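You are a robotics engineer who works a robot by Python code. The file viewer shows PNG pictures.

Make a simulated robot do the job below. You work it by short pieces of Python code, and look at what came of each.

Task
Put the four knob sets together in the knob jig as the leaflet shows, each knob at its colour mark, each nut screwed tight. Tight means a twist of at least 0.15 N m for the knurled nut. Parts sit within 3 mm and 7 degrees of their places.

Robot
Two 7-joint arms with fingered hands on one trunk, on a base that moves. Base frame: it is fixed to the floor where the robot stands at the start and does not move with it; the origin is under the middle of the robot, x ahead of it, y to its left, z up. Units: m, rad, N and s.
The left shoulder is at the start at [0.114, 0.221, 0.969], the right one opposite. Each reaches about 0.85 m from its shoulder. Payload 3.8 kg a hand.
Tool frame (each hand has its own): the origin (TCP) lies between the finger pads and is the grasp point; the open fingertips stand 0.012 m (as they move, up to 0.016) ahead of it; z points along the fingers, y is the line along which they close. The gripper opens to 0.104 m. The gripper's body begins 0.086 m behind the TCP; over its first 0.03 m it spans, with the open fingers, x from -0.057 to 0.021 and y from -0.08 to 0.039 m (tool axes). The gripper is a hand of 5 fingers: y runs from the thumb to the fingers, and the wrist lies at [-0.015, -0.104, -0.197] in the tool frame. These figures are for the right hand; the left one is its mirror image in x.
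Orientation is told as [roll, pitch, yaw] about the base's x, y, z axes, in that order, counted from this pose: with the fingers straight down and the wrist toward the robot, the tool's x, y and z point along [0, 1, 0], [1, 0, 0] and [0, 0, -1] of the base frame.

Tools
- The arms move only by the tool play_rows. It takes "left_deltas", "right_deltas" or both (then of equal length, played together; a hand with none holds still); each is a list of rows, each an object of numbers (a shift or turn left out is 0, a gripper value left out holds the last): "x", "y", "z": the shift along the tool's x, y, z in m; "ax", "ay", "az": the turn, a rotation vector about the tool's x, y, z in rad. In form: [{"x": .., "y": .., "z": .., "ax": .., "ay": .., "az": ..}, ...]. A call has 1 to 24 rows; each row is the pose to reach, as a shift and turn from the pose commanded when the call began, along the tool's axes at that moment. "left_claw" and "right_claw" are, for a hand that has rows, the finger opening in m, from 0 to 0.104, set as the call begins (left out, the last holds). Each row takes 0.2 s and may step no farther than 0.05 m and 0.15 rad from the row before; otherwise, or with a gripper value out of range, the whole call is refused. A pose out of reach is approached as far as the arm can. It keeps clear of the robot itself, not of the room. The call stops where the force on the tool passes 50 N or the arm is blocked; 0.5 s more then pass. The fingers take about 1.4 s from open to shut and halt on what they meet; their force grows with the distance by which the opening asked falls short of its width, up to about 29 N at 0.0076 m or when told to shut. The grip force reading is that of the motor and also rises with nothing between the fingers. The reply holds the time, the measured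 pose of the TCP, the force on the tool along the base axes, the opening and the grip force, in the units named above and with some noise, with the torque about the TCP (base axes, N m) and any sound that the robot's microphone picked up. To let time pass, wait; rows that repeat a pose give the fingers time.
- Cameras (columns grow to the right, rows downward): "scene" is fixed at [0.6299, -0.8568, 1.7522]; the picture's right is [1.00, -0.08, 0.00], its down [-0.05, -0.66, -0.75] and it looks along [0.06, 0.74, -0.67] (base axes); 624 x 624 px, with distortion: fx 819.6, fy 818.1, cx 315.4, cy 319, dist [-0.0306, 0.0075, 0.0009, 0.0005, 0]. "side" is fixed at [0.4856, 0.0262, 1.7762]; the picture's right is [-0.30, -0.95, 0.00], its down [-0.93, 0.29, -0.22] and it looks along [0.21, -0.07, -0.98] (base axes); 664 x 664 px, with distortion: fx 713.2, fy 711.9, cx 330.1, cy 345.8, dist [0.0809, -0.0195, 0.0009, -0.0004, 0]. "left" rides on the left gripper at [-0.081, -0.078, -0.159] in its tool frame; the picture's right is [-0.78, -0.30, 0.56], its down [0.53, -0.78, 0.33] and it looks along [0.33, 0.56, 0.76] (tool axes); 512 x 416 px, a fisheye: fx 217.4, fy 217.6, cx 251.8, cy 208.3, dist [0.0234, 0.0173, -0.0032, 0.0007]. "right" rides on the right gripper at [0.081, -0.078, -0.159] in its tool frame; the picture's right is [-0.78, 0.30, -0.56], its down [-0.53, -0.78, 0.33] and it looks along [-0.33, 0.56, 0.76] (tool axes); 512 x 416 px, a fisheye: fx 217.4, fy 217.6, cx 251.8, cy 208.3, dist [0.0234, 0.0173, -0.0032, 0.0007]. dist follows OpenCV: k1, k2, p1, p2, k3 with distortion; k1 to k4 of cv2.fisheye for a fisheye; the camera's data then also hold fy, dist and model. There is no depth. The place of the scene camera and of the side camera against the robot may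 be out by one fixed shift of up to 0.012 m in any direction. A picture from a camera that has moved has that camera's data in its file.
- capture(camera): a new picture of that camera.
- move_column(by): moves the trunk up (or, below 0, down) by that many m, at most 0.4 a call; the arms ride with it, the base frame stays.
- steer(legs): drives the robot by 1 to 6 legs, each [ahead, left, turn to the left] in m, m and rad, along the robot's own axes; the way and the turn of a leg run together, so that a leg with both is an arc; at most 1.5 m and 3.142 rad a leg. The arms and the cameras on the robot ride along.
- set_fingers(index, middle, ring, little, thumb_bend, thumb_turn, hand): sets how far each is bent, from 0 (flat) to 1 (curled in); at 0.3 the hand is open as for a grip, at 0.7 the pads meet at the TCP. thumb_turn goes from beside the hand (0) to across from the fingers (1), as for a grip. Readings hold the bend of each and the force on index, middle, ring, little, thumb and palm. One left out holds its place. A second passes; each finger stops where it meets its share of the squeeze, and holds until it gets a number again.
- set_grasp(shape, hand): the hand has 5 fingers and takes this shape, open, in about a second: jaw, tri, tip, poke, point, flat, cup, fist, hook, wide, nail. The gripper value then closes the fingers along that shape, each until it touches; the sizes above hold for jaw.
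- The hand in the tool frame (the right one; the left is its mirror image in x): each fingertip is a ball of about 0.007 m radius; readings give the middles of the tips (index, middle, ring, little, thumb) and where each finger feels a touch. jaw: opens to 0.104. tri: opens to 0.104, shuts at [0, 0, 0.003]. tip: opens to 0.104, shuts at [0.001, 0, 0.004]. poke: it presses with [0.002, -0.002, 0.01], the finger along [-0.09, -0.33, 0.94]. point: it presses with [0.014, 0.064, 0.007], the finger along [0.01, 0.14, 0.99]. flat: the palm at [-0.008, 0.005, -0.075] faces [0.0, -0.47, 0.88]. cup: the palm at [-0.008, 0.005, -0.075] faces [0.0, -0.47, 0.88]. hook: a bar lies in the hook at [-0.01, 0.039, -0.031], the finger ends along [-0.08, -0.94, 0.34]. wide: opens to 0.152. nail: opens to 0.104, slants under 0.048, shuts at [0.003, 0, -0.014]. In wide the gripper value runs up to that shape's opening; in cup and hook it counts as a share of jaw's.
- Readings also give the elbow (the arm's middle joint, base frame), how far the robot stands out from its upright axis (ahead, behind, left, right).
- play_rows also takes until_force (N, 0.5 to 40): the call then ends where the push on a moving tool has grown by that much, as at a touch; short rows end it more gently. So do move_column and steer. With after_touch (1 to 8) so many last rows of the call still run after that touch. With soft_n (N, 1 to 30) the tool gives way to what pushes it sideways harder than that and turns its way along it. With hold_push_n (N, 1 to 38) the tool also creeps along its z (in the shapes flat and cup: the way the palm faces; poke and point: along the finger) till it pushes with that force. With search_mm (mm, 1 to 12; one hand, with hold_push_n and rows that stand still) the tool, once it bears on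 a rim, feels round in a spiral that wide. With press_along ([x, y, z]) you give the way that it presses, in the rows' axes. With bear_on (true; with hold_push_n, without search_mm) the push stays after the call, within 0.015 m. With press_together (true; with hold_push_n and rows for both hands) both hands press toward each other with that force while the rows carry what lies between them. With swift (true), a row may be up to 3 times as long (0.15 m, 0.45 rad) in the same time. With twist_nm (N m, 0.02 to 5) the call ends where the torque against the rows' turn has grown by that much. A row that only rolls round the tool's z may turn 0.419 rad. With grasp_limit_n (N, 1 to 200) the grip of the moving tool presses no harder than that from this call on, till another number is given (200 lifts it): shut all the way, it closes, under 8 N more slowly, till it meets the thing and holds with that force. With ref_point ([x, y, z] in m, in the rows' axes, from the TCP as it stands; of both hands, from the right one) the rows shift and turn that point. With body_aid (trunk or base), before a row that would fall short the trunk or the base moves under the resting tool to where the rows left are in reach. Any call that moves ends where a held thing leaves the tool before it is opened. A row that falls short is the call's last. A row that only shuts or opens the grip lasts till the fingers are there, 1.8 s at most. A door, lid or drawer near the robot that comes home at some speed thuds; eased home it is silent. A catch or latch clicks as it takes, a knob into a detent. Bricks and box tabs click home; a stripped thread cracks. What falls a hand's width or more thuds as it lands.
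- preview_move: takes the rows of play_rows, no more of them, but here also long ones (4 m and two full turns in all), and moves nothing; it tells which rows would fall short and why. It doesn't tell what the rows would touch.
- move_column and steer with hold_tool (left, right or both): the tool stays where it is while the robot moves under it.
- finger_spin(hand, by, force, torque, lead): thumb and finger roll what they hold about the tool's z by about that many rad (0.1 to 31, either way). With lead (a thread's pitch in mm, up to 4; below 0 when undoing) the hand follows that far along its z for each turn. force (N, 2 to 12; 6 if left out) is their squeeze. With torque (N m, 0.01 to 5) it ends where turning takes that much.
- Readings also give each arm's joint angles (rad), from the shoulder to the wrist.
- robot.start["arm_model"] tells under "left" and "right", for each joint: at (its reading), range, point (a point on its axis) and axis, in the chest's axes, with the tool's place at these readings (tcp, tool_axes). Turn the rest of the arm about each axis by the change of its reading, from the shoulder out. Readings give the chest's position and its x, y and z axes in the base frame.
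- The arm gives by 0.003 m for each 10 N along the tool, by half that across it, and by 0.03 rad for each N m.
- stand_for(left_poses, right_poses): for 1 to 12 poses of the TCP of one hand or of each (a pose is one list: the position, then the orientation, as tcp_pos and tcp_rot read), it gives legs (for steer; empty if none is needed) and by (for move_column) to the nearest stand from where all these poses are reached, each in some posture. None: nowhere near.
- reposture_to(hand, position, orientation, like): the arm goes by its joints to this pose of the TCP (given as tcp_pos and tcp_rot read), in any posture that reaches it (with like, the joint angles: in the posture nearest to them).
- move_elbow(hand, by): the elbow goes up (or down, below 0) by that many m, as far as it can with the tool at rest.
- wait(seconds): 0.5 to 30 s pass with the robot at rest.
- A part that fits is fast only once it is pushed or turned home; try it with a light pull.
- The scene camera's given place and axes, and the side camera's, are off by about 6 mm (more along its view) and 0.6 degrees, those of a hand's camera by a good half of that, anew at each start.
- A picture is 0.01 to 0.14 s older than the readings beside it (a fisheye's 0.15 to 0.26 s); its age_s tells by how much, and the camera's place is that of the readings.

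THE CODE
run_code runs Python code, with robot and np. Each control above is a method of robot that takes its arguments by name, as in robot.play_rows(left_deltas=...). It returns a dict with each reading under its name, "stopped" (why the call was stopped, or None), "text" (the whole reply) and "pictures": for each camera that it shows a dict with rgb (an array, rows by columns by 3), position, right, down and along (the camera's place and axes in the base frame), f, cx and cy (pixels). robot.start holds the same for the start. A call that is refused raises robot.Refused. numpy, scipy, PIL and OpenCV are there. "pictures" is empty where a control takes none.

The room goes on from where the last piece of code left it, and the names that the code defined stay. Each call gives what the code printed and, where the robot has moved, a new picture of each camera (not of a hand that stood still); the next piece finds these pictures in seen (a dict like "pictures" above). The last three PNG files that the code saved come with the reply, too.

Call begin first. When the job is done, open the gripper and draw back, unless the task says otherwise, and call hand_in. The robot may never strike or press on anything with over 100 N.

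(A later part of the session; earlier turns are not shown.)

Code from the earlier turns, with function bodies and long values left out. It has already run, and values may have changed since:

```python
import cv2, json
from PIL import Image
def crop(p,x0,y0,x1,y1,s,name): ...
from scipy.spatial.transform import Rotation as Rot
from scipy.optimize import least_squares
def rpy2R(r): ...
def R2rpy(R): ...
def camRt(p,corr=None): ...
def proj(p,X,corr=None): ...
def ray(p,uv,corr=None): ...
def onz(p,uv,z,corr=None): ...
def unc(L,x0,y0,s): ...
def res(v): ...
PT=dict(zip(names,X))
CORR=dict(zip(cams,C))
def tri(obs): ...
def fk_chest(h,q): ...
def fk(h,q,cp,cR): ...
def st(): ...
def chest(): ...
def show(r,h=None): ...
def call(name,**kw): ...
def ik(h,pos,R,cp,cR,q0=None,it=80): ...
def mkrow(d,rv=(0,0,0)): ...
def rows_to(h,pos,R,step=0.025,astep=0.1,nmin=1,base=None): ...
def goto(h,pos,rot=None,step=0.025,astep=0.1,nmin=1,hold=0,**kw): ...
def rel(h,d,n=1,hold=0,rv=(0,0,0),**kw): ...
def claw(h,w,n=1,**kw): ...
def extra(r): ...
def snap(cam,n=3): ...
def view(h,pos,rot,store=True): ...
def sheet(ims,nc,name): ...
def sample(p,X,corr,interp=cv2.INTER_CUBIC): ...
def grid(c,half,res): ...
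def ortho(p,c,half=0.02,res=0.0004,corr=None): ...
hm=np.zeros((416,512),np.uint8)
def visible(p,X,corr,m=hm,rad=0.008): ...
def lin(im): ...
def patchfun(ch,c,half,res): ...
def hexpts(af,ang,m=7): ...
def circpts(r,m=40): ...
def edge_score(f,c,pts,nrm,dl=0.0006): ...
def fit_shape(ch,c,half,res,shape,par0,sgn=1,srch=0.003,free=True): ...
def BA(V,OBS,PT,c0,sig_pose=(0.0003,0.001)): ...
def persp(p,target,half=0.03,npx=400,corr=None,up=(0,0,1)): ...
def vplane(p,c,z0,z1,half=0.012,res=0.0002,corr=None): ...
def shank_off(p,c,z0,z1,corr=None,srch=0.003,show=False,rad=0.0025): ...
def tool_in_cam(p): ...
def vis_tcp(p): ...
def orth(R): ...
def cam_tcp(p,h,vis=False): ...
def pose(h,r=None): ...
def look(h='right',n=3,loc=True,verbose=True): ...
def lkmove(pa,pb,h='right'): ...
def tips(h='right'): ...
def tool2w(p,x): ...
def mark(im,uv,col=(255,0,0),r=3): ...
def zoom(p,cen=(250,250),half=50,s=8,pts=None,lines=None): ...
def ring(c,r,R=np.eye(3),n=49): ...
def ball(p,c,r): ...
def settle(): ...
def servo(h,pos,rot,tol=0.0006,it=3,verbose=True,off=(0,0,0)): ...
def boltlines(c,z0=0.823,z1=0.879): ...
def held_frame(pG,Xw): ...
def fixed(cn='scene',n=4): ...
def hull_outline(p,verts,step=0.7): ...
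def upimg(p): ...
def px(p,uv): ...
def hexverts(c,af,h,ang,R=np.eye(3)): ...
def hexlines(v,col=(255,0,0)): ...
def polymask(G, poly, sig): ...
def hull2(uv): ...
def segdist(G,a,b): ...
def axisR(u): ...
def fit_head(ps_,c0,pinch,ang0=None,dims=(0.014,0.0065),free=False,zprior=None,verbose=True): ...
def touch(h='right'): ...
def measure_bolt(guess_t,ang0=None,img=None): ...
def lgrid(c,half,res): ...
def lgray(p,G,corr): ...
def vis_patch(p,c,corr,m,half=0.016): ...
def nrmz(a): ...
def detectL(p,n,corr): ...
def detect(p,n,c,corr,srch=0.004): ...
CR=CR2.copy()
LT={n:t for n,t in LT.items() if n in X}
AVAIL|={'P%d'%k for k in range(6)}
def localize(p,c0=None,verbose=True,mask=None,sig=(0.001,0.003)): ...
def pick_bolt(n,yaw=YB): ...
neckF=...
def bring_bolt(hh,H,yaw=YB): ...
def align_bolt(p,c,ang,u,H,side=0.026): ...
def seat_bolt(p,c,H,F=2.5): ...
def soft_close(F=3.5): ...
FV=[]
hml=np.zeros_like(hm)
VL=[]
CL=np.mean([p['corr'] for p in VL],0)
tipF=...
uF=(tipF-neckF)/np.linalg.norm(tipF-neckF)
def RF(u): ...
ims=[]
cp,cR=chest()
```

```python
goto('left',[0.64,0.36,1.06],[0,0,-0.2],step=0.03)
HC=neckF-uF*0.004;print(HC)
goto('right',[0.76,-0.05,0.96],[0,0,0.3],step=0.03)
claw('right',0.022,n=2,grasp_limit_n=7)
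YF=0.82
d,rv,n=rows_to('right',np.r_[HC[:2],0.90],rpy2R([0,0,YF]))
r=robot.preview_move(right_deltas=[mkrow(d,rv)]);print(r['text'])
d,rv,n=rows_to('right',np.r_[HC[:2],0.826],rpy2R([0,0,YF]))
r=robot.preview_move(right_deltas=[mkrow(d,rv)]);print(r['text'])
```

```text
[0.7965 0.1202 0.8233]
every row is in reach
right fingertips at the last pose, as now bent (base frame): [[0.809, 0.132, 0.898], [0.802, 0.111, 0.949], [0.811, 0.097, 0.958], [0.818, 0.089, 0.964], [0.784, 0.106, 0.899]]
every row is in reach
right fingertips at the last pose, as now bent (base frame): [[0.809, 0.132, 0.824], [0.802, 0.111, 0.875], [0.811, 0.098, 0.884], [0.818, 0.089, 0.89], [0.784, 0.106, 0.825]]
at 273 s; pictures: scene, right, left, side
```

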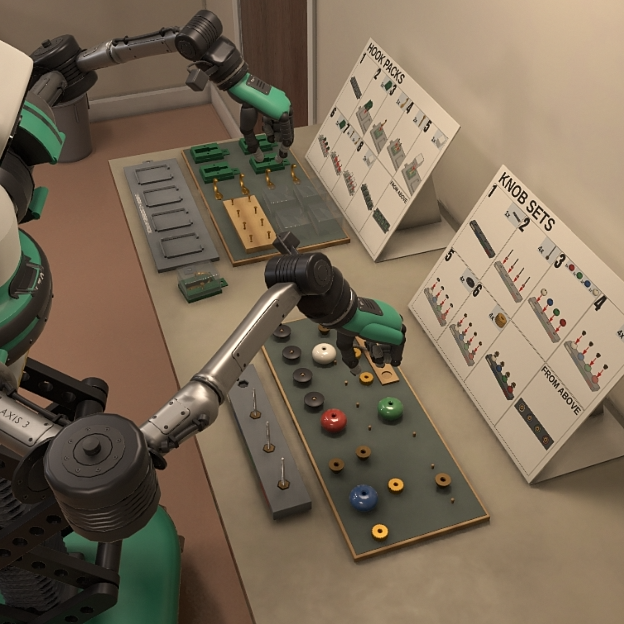

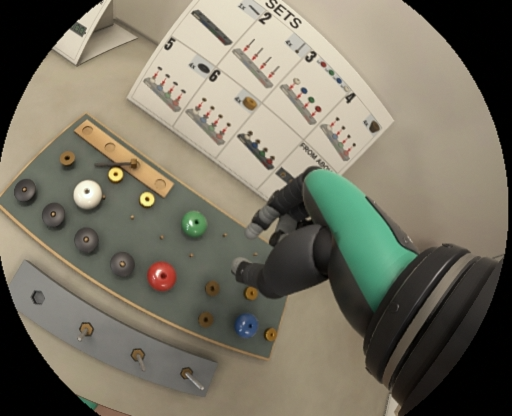

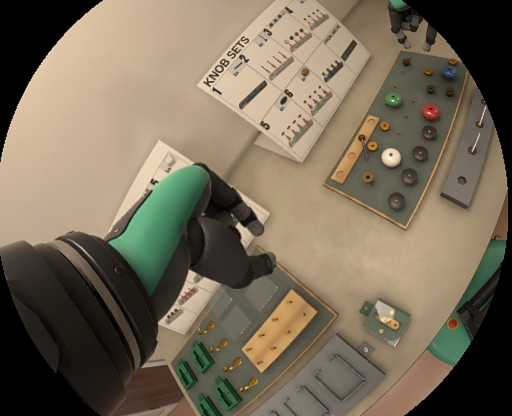

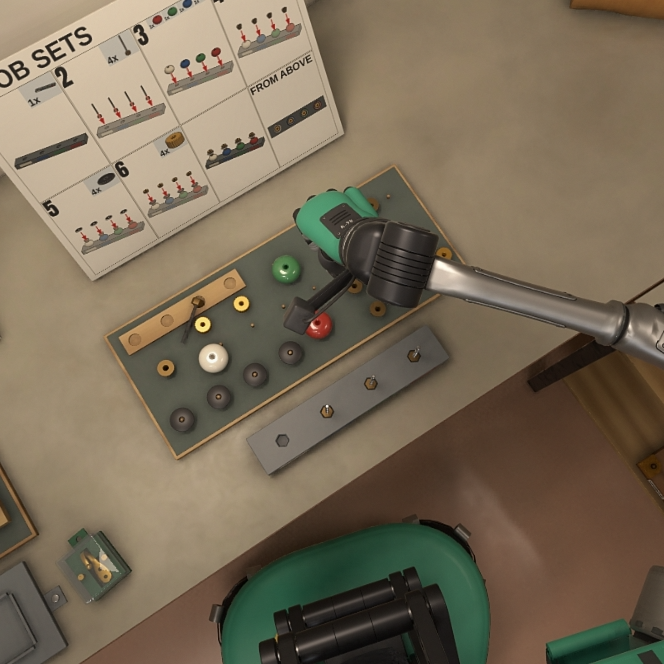

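```python
PC=np.array([-0.0008,0.0005,0.0])
goto('right',np.r_[HC[:2],0.90],[0,0,YF],step=0.03,astep=0.08)
p=servo('right',np.r_[HC[:2],0.86],[0,0,YF],it=1,tol=0.001,off=PC)
p=servo('right',np.r_[HC[:2],0.838],[0,0,YF],it=3,tol=0.0005,off=PC);show(st(),'right')
r=rel('right',[0,0,-0.016],n=12,until_force=2);print(r['stopped']);r=settle();p=look();ps=fixed();show(r,'right');print(p['vt'][0],held_frame(p,HC),touch(),tips()[[0,4]])
L_=hexlines(hexverts(neckF,0.014,0.008,np.pi/6,RF(uF)))
sheet([zoom(p,(245,248),35,10,lines=L_),zoom(ps,proj(ps,HC,ps['corr']),25,14,lines=L_)],2,'a.png')
```

```text
servo err [  0.65   1.33 -40.2 ] [ 2.6  0.4 -3.9]
 servo err [-0.38  0.39 -0.43] [ 2.2  0.5 -3.8]
 servo err [ -0.38   0.29 -22.6 ] [ 2.1  0.5 -3.6]
 servo err [0.04 0.03 0.59] [ 1.6  0.2 -4.1]
t=279.2 stopped=None
 right pos [0.7973 0.1213 0.8391] rot [-0.002  0.003  0.825] F [-0.3, 0.2, -1.0] M [0.01, -0.01, 0.02] w 0.0210 gf 0.0 ff [0.1, 0.0, 0.1, 0.0, 0.1, 0.0] q [ 1.5   0.22 -1.51  1.15 -1.87  0.85 -3.  ]
stopped in row 10 (right hand): the force on the tool changed by as much as was asked; the commanded pose now lies on the row's line, as far along as the tool got
loc (8, 27) e [ 0.14  1.24 -0.65  0.21 -0.15  1.93] med px 0.08 bad []
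t=282.1 stopped=None
 right pos [0.7986 0.1197 0.8288] rot [-0.002  0.001  0.825] F [0.0, 0.2, 0.8] M [-0.02, -0.03, 0.02] w 0.0238 gf 0.1 ff [0.9, 0.0, 0.1, 0.0, 0.0, 0.0] q [ 1.48  0.22 -1.52  1.14 -1.87  0.83 -3.  ]
[0.7957 0.1201 0.8279] [-0.0005  0.0007  0.0046] right_touch: [[0.0031, 0.0201, 0.0121], -, -, -, -] [[ 0.0002  0.0181  0.0035]
 [ 0.0005 -0.0193  0.003 ]]
at 282 s; pictures: scene, right, side, a.png
```

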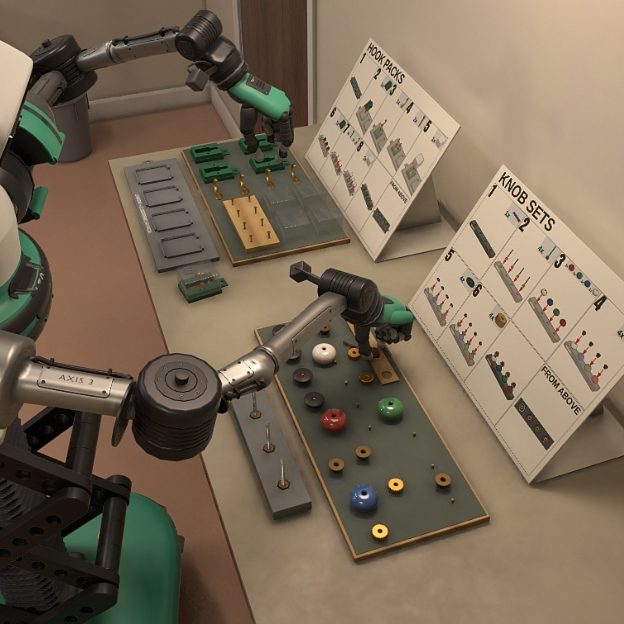

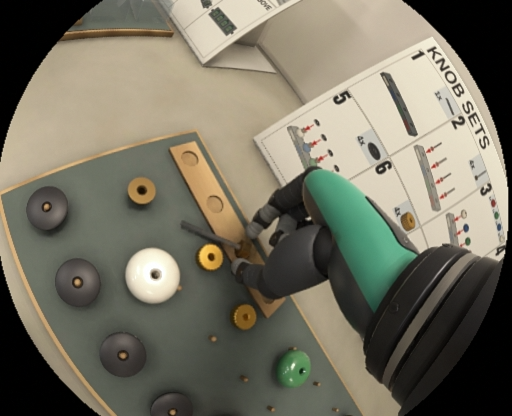

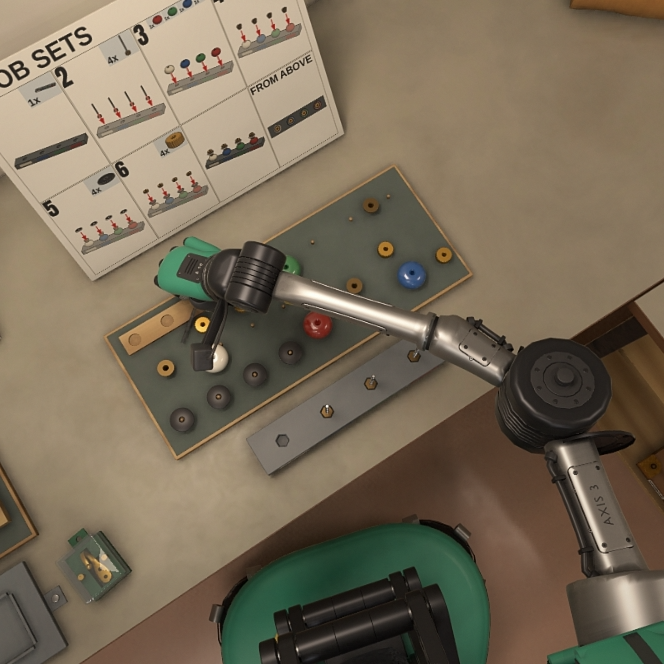

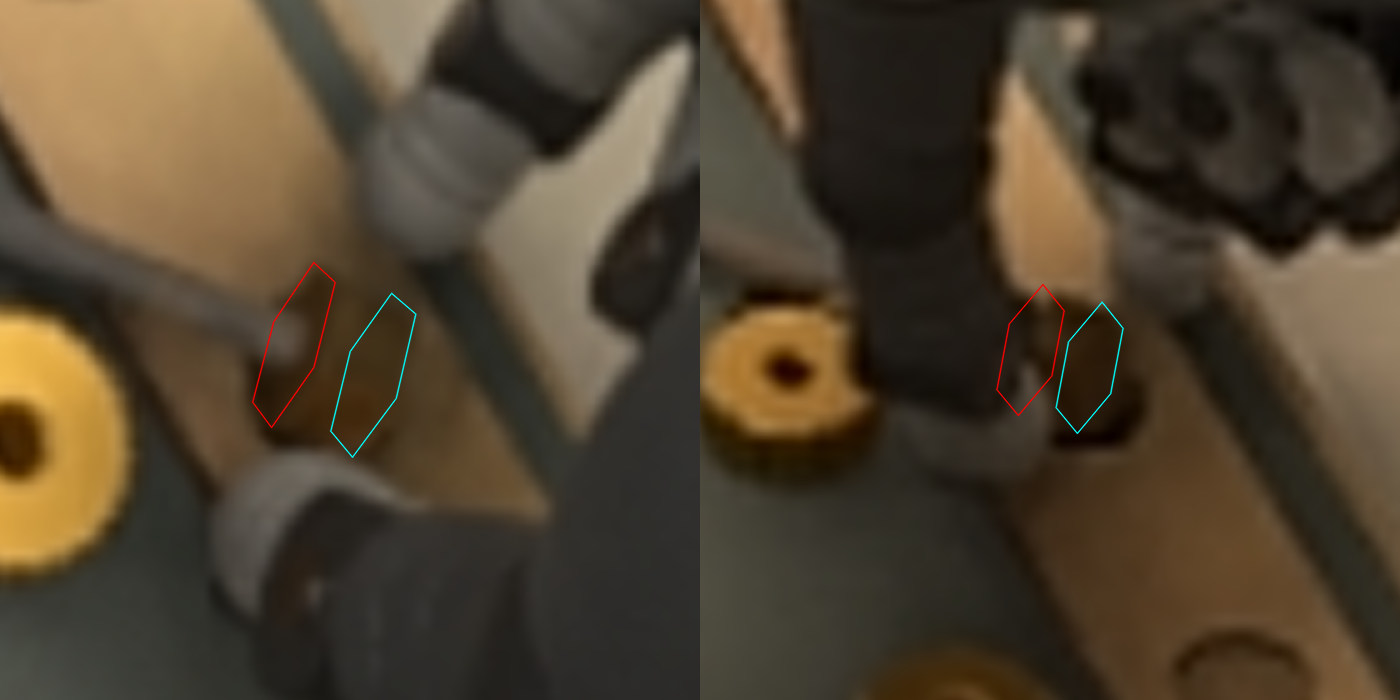

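```python
r=claw('right',0.004,n=3,grasp_limit_n=6);r=settle();print(r['right_finger forces'],r['right_width'],touch(),tips()[[0,4]].ravel(),r['right_force'])
pG=look()
r=rel('right',[0,0,0.008],n=4);r=settle();print(r['right_finger forces'],r['right_width'],touch(),tips()[[0,4]].ravel(),r['right_force'])
p=look();hb=held_frame(pG,[neckF,tipF]);print(hb)
sheet([zoom(pG,(220,240),50,7,lines=[(np.array([neckF,tipF]),(255,0,0))]),zoom(p,(220,240),50,7,lines=[(tool2w(p,hb),(255,0,0))])],2,'a.png')
```

```text
[1.7, 0.0, 0.0, 0.0, 1.9, 0.1] 0.0121 right_touch: [[-0.0004, 0.0069, 0.0058], -, -, -, [0.0006, -0.0076, 0.0045]] [ 0.0007  0.0114  0.0044  0.0007 -0.0122  0.0014] [-0.6, 0.3, 0.2]
loc (7, 28) e [-0.9   1.29  2.14  2.45  5.12  0.11] med px 0.10 bad ['D1', 'D2', 'Kw', 'P0', 'P1', 'S1']
[0.0, 0.1, 0.0, 0.0, 0.1, 0.0] 0.0071 None [ 0.0023  0.0067  0.0029  0.0002 -0.0084  0.0023] [0.2, 0.8, 0.5]
loc (10, 29) e [-1.1   0.51  1.48  2.6   4.04  0.56] med px 0.15 bad ['D1', 'D2', 'Kw', 'N2', 'P0', 'S1']
[[ 0.0039 -0.0008  0.0043]
 [ 0.0568 -0.0067  0.0117]]
at 286 s; pictures: scene, right, side, a.png
```

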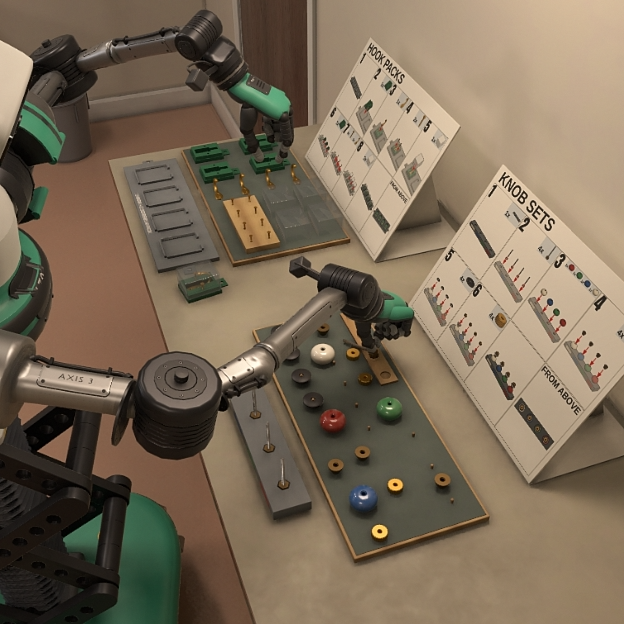

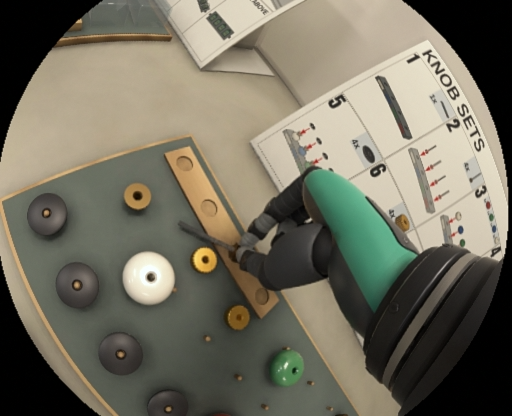

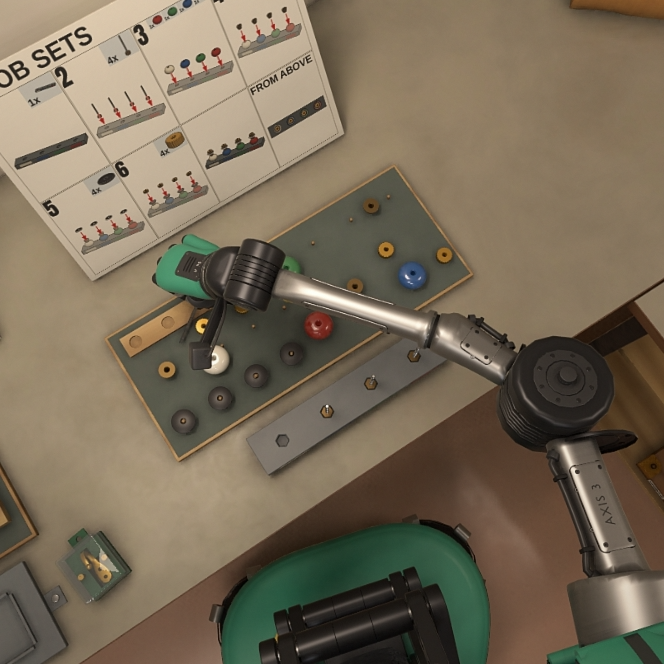

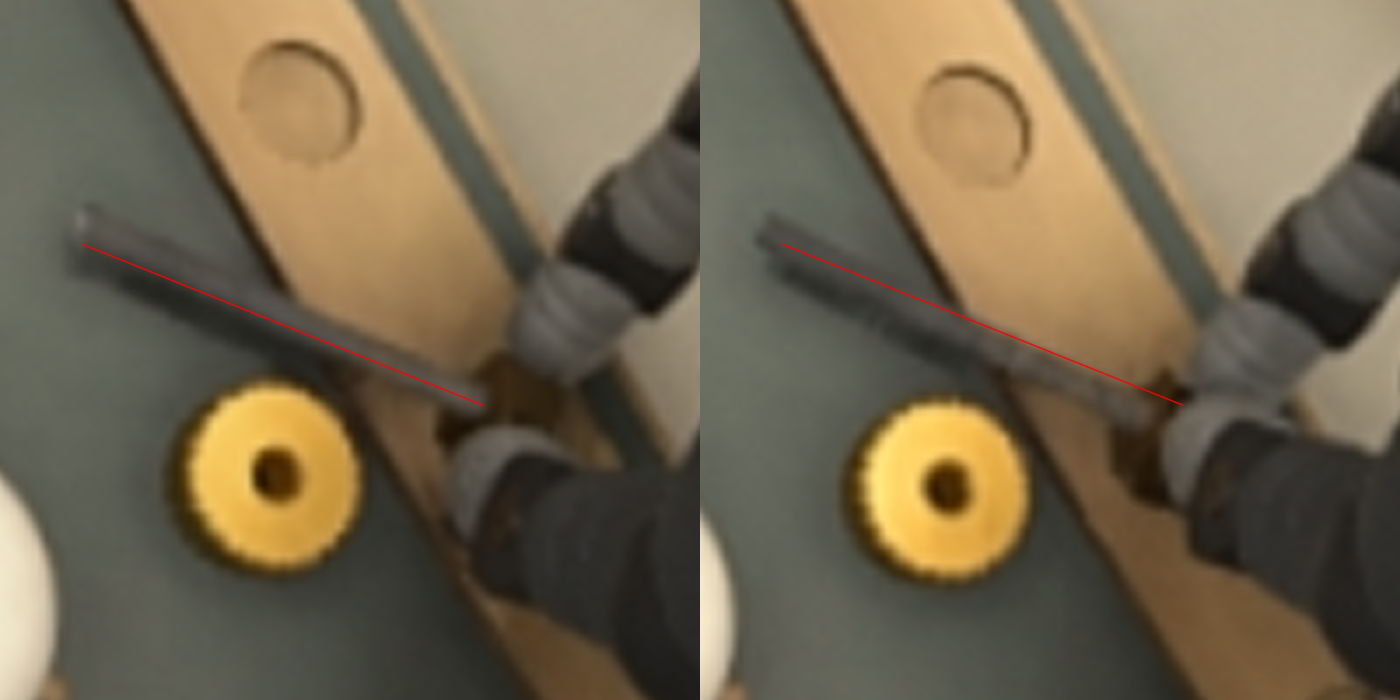

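```python
claw('right',0.026,n=1);rel('right',[0,0,0.06],n=5)
call('set_grasp',shape='nail',hand='right');claw('right',0.026,n=2);settle();print(tips())
TRAY=[n for n in PT if n[0] in 'KSNDPB']
def tray_update(views,verbose=True):
    # joint fit of a planar shift of the tray and the camera poses (leaflet and jig fixed)
    obs=[]
    for i,p in enumerate(views):
        m=hm if p['cam']=='right' else hml;R,t=camRt(p)
        for n in sorted(AVAIL):
            d=PT[n]-t
            if visible(p,PT[n],p['corr'],m) and np.arccos(-d[2]/np.linalg.norm(d))<0.8:
                X,par,s=detect(p,n,PT[n],p['corr'],0.0042)
                if s>2.2: obs.append((i,n,proj(p,X,p['corr'])))
        for n in LT:
            if vis_patch(p,PT[n],p['corr'],m):
                X,s=detectL(p,n,p['corr'])
                if s>0.8: obs.append((i,n,proj(p,X,p['corr'])))
    c0=np.array([0.759,0,0])
    def mv(X,v): return c0+(X-c0)@Rot.from_euler('z',v[2]).as_matrix().T+[v[0],v[1],0]
    def res(v):
        r=[]
        for i,p in enumerate(views):
            o=[a for a in obs if a[0]==i];X=np.array([PT[a[1]] for a in o]);k=np.array([a[1] in TRAY for a in o]);X[k]=mv(X[k],v)
            e=v[3+6*i:9+6*i];r+=[((proj(p,X,(CR if p['cam']=='right' else CL)+e)-np.array([a[2] for a in o]))/np.where(k,.15,.08)[:,None]).ravel(),e/([.001]*3+[.003]*3)]
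        return np.concatenate(r)
    s=least_squares(res,np.zeros(3+6*len(views)),loss='soft_l1',x_scale=.001);v=s.x
    print('tray shift mm, mrad',v[:3]*1e3,'med',np.median(np.abs(s.fun)))
    for n in TRAY: PT[n]=mv(PT[n][None],v)[0]
    for i,p in enumerate(views): p['corr']=(CR if p['cam']=='right' else CL)+v[3+6*i:9+6*i];p['vt']=cam_tcp(p,p['cam'],True)
    return lambda X:mv(np.array(X)[None],v)[0]
TV=[look(loc=False)]
goto('right',[0.80,0.05,0.90],[0,0,0.25]);settle();TV.append(look(loc=False))
goto('right',[0.74,-0.04,0.92],[0,0,0.2]);settle();TV.append(look(loc=False))
m1=tray_update(TV);m2=tray_update(TV)
neckF=m2(m1(neckF));tipF=m2(m1(tipF));print(neckF,tipF)
ps=fixed()
ims=[zoom(q,proj(q,(tipF+neckF)/2,q['corr']),40 if q['cam']=='right' else 28,7 if q['cam']=='right' else 10,lines=[(np.array([neckF,tipF]),(255,0,0))]+hexlines(hexverts(neckF,0.014,0.008,np.pi/6,RF(uF)))) for q in TV+[ps]]
sheet(ims,2,'a.png')
Image.fromarray(zoom(ps,proj(ps,tool2w(TV[2],[0,0,-.015]),ps['corr']),40,10)).save('b.png')
```

```text
[[ 0.0029  0.0198 -0.0136]
 [-0.0089 -0.0035 -0.047 ]
 [-0.0251 -0.007  -0.0553]
 [-0.0359 -0.008  -0.0626]
 [ 0.0023 -0.021  -0.0153]]
tray shift mm, mrad [-1.6556 -0.5469  5.3849] med 0.22932448215211565
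tray shift mm, mrad [ 0.0129 -0.014   0.0241] med 0.23106695485584083
[0.7911 0.1222 0.8227] [0.7481 0.1535 0.815 ]
at 296 s; pictures: scene, right, side, a.png, b.png
```

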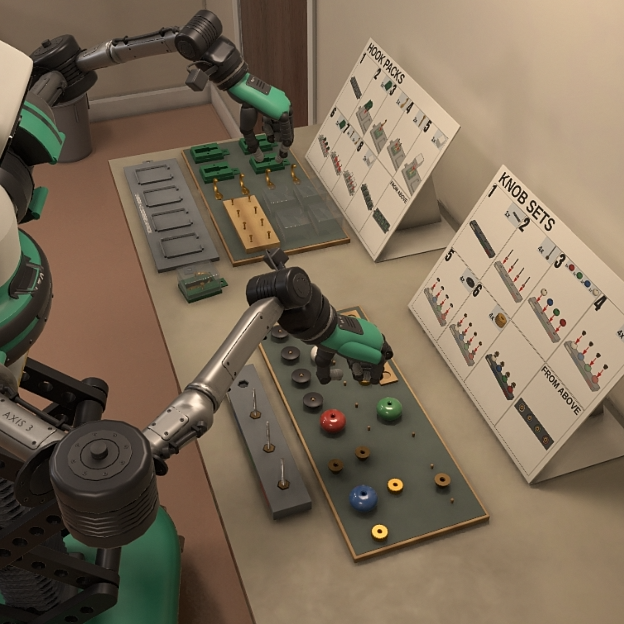

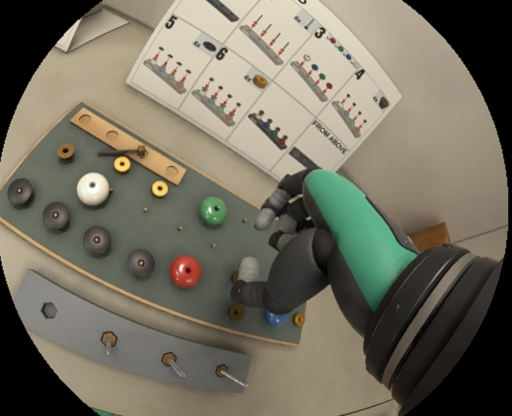

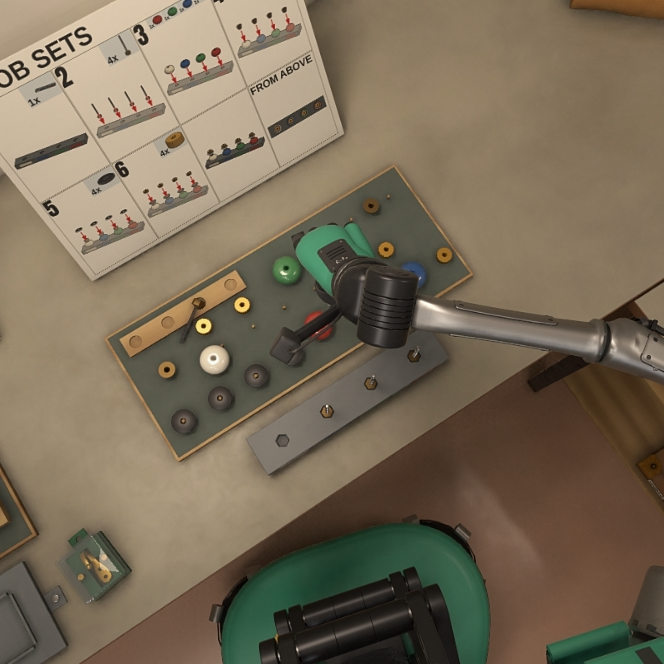

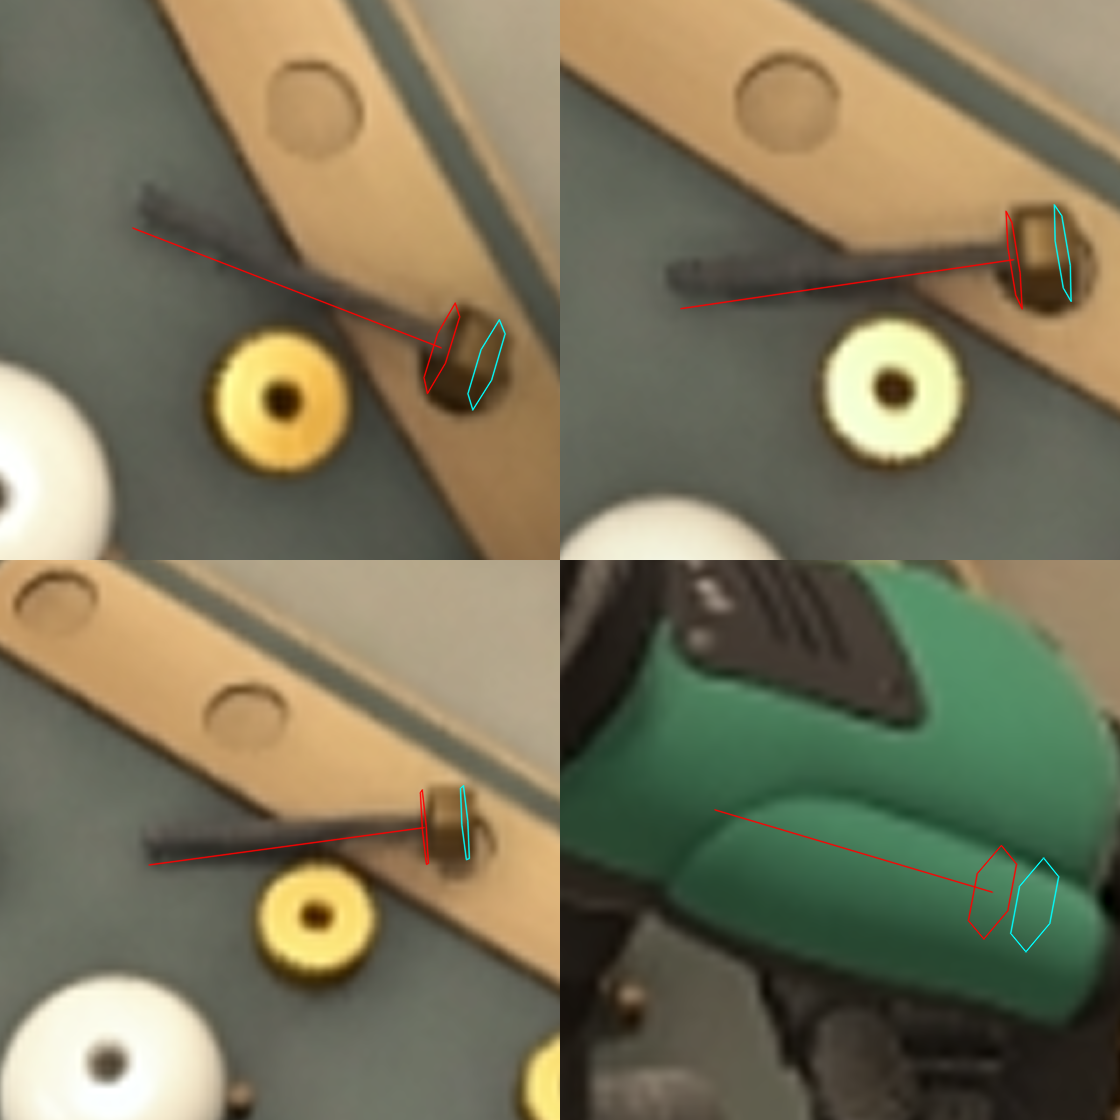

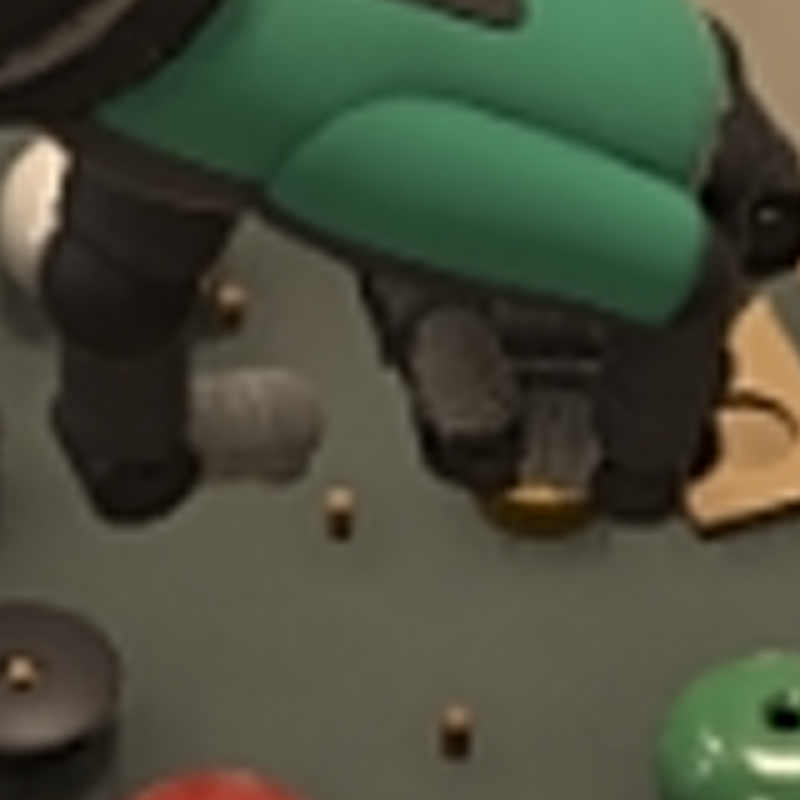

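```python
cen=(tipF+neckF)/2
def zo(q,uv,half=40,s=7): return (q,unc(uv,*[int(a-half) for a in proj(q,cen,q['corr'])],s),q['corr'])
n2=tri([zo(TV[0],(445,340)),zo(TV[1],(450,253)),zo(TV[2],(428,262))]);t2=tri([zo(TV[0],(145,203)),zo(TV[1],(112,274)),zo(TV[2],(146,285))]);print(n2,t2,np.linalg.norm(n2-t2))
neckF=np.mean([onz(q,uv,0.8227,c) for q,uv,c in [zo(TV[0],(445,340)),zo(TV[1],(450,253)),zo(TV[2],(428,262))]],0);tipF=np.r_[t2[:2],0.815]
uF=(tipF-neckF)/np.linalg.norm(tipF-neckF);HC=neckF-uF*0.004;print(neckF,HC,np.degrees(np.arctan2(uF[1],uF[0])))
hm_tip=hm.copy();cv2.fillPoly(hm,[np.array([(225,300),(232,245),(262,245),(262,315),(240,312)])],1)
claw('right',0.024,n=2)
PN=np.array([0.002,0.0003,0]);YF=0.80
goto('right',np.r_[HC[:2],0.90],[0,0,YF],step=0.03,astep=0.08)
p=servo('right',np.r_[HC[:2],0.85],[0,0,YF],it=1,tol=0.001,off=PN)
p=servo('right',np.r_[HC[:2],0.824],[0,0,YF],it=3,tol=0.0006,off=PN);show(st(),'right')
r=rel('right',[0,0,-0.018],n=13,until_force=2);print(r['stopped']);r=settle();p=look();ps=fixed();show(r,'right');print(p['vt'][0],held_frame(p,HC),touch(),tips()[[0,4]])
L_=hexlines(hexverts(neckF,0.014,0.008,np.pi/6,RF(uF)))
sheet([zoom(p,(250,248),50,7,lines=L_),zoom(ps,proj(ps,HC,ps['corr']),35,10,lines=L_)],2,'a.png')
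```

```text
[0.7923 0.1231 0.822 ] [0.7511 0.1578 0.8142] 0.054478402213362996
[0.792  0.123  0.8227] [0.795  0.1204 0.8233] 139.6571613439869
 servo err [  0.89   1.85 -48.75] [-2.   2.6 -1. ]
 servo err [ 0.21 -1.49  0.7 ] [-2.1  2.2 -1. ]
 servo err [  0.1   -1.45 -25.5 ] [-2.3  2.7 -0.8]
 servo err [ 1.    0.65 -0.78] [-2.   2.  -0.7]
 servo err [-0.34 -0.23 -0.42] [-2.   1.8 -0.6]
t=304.8 stopped=None
 right pos [0.7975 0.1206 0.8256] rot [ 0.001 -0.004  0.801] F [-0.3, -0.1, -0.7] M [0.01, -0.01, -0.01] w 0.0231 gf 0.1 ff [0.0, 0.0, 0.0, 0.0, 0.0, 0.0] q [ 1.49  0.22 -1.54  1.14 -1.88  0.81 -2.96]
stopped in row 13 (right hand): the force on the tool changed by as much as was asked; the commanded pose now lies on the row's line, as far along as the tool got
loc (7, 27) e [ 0.03  0.53  0.45  1.29  1.11 -0.1 ] med px 0.08 bad []
t=308.4 stopped=None
 right pos [0.7997 0.1201 0.8094] rot [ 0.001 -0.004  0.801] F [0.1, 0.0, 1.3] M [0.04, 0.0, 0.03] w 0.0243 gf 0.0 ff [0.5, 0.1, 0.1, 0.1, 0.0, 0.0] q [ 1.47  0.21 -1.56  1.12 -1.89  0.78 -2.97]
[0.797  0.1192 0.8091] [ 0.0022 -0.0004 -0.0142] right_touch: [[0.0061, 0.0155, -0.0069], -, -, -, -] [[ 0.0022  0.0179 -0.014 ]
 [ 0.003  -0.0196 -0.0153]]
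at 308 s; pictures: scene, right, side, a.png
```

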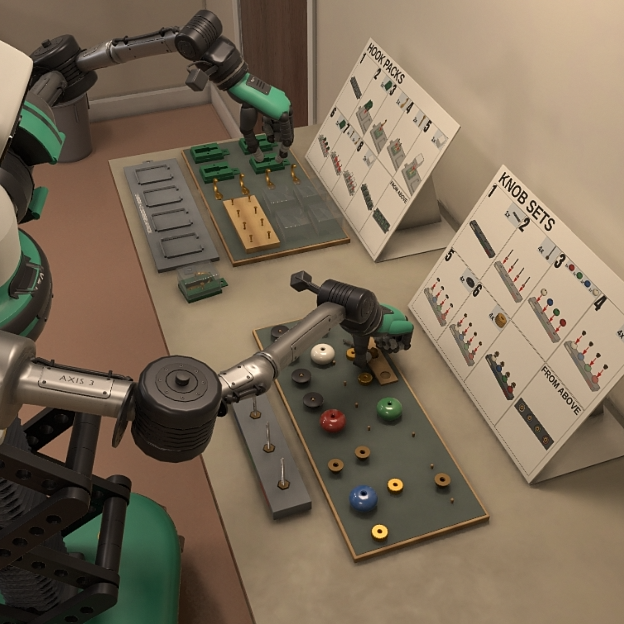

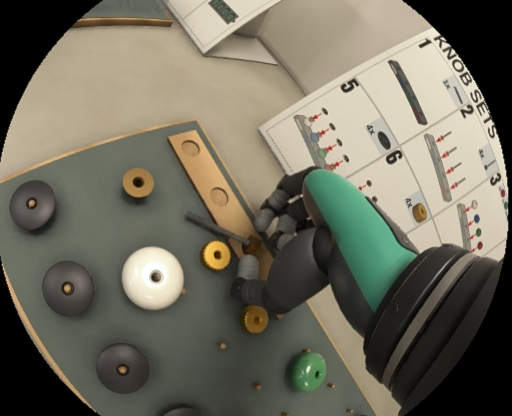

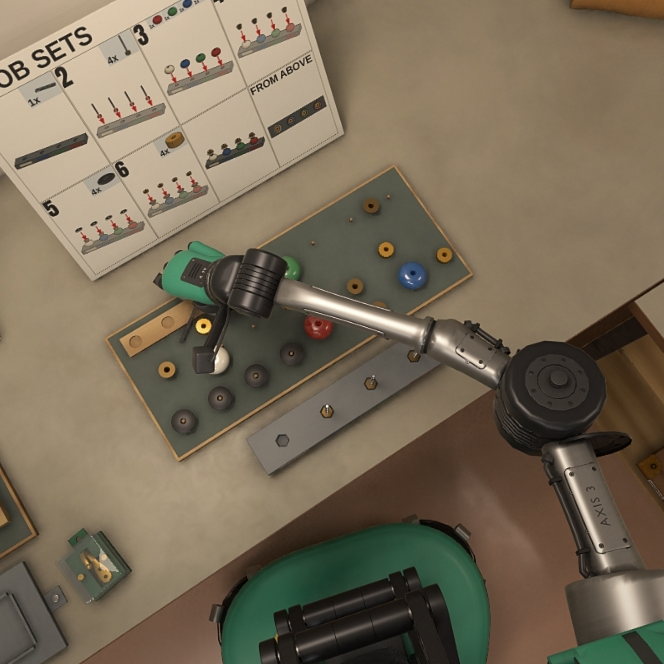

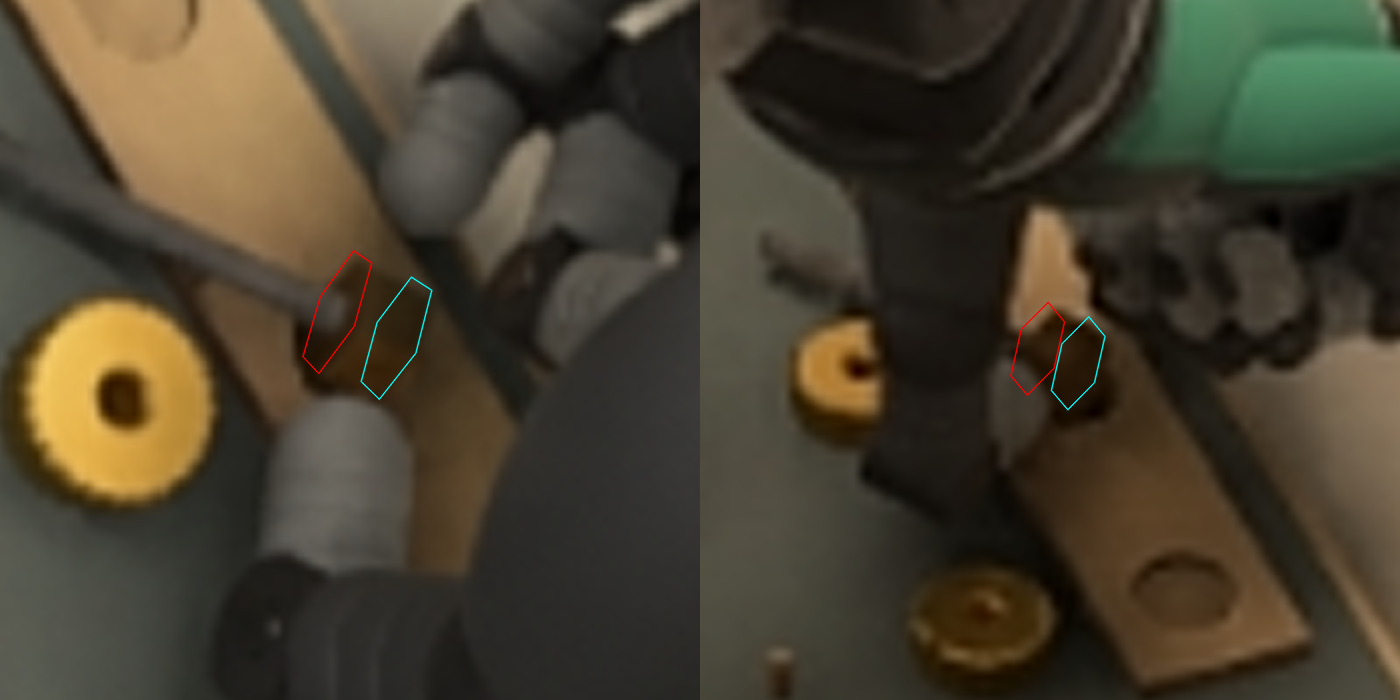

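```python
r=call('play_rows',right_deltas=[mkrow([0,0,0])]*3,hold_push_n=2.5);print(r['right_force'],r['right_finger forces'],touch(),extra(r))
r=call('play_rows',right_deltas=[mkrow([0,0,0])]*6,right_claw=0.0,grasp_limit_n=5,hold_push_n=2.5);print(r['right_force'],r['right_finger forces'],r['right_width'],touch(),tips()[[0,4]].ravel(),extra(r))
r=settle();print(r['right_force'],r['right_finger forces'],r['right_width'],touch(),tips()[[0,4]].ravel())
pG=look();hb=held_frame(pG,[neckF,tipF]);print(hb)
r=rel('right',[0,0,0.008],n=4);r=settle();print(r['right_finger forces'],r['right_width'],touch(),tips()[[0,4]].ravel(),r['right_force'])
p=look()
sheet([zoom(pG,(225,240),50,7,lines=[(np.array([neckF,tipF]),(255,0,0))]),zoom(p,(225,240),50,7,lines=[(tool2w(p,hb),(255,0,0))])],2,'a.png')
```

```text
[-0.2, 0.4, 2.6] [2.5, 0.0, 0.1, 0.1, 0.0, 0.0] right_touch: [[0.0063, 0.0146, -0.0068], -, -, -, -] ["right joints allow a turn about the tool's z of: [1.571, 0.0]"]
[-0.4, -0.4, 1.9] [4.5, 0.0, 0.0, 0.1, 5.2, 0.1] 0.012 right_touch: [[0.0027, 0.0071, -0.0119], -, -, -, [0.0028, -0.0085, -0.0117]] [ 0.0032  0.0122 -0.0154  0.0023 -0.0149 -0.015 ] ["right joints allow a turn about the tool's z of: [1.571, 0.0]"]
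[-0.7, -0.7, 2.9] [4.7, 0.1, 0.0, 0.1, 5.5, 0.0] 0.0119 right_touch: [[0.0029, 0.0064, -0.0123], -, -, -, [0.0036, -0.0094, -0.0124]] [ 0.0032  0.0122 -0.0154  0.0023 -0.0149 -0.015 ]
loc (7, 26) e [ 0.45  0.68 -0.3   1.01 -1.11  1.06] med px 0.08 bad []
[[ 0.0059  0.0003 -0.0142]
 [ 0.0595 -0.0033 -0.0065]]
[4.5, 0.1, 0.1, 0.0, 4.3, 0.1] 0.0094 right_touch: [[0.0005, 0.0065, -0.0088], -, -, -, [0.0024, -0.0083, -0.0098]] [ 0.0043  0.0108 -0.0126  0.0023 -0.0149 -0.015 ] [0.0, 0.2, 0.3]
loc (7, 27) e [-0.39  0.64 -2.1  -1.72 -1.79 -0.12] med px 0.07 bad []
at 313 s; pictures: scene, right, side, a.png
```

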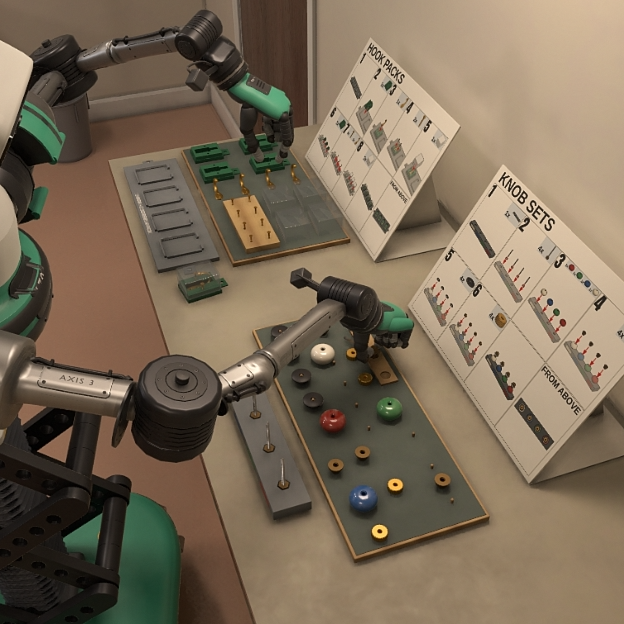

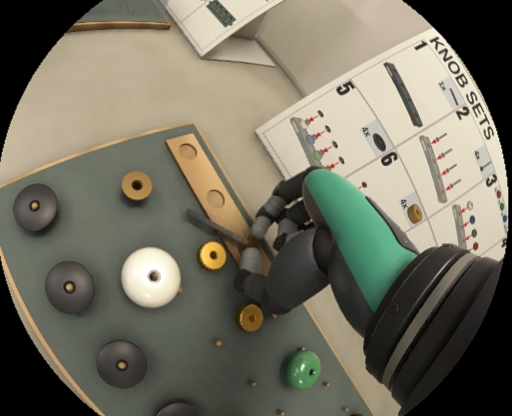

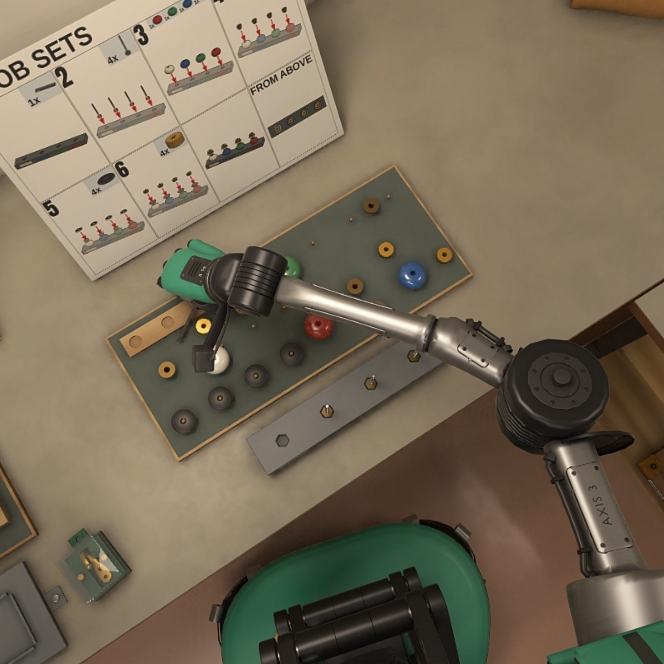

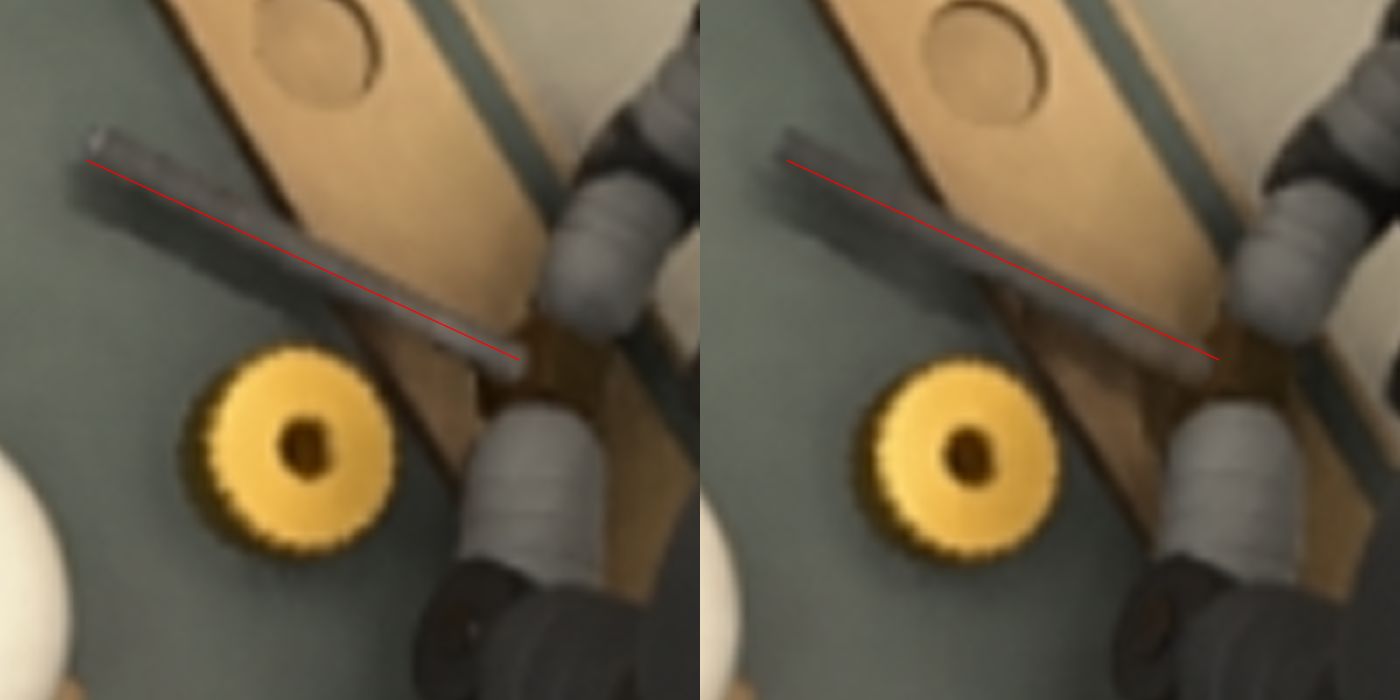

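```python
r=rel('right',[0,0,0.012],n=4);r=settle();print(r['right_finger forces'],r['right_width'],touch(),tips()[[0,4]].ravel(),r['right_force'])
p1=look()
r=call('wait',seconds=5);print(r['right_finger forces'],r['right_width'],touch(),tips()[[0,4]].ravel(),r['right_force'])
p2_=look()
sheet([zoom(q,(225,240),50,7,lines=[(tool2w(q,hb),(255,0,0))]) for q in (p1,p2_)],2,'a.png')
```

```text
[4.4, 0.0, 0.0, 0.1, 4.3, 0.0] 0.0094 right_touch: [[0.0018, 0.0057, -0.0087], -, -, -, [0.0036, -0.0079, -0.0094]] [ 0.0043  0.0108 -0.0126  0.0023 -0.0149 -0.015 ] [0.1, -0.1, 0.1]
loc (7, 28) e [ 0.01  0.36 -0.23 -0.5  -0.91 -1.44] med px 0.06 bad ['D3']
[5.1, 0.0, 0.0, 0.1, 4.9, 0.0] 0.009 right_touch: [[0.0004, 0.0046, -0.0084], -, -, -, [0.004, -0.01, -0.0113]] [ 0.004   0.0102 -0.0139  0.0023 -0.0149 -0.015 ] [-0.2, 0.2, 0.6]
loc (7, 28) e [-0.    0.5  -0.17 -0.68 -0.72 -1.53] med px 0.06 bad ['D3']
at 320 s; pictures: scene, right, side, a.png
```

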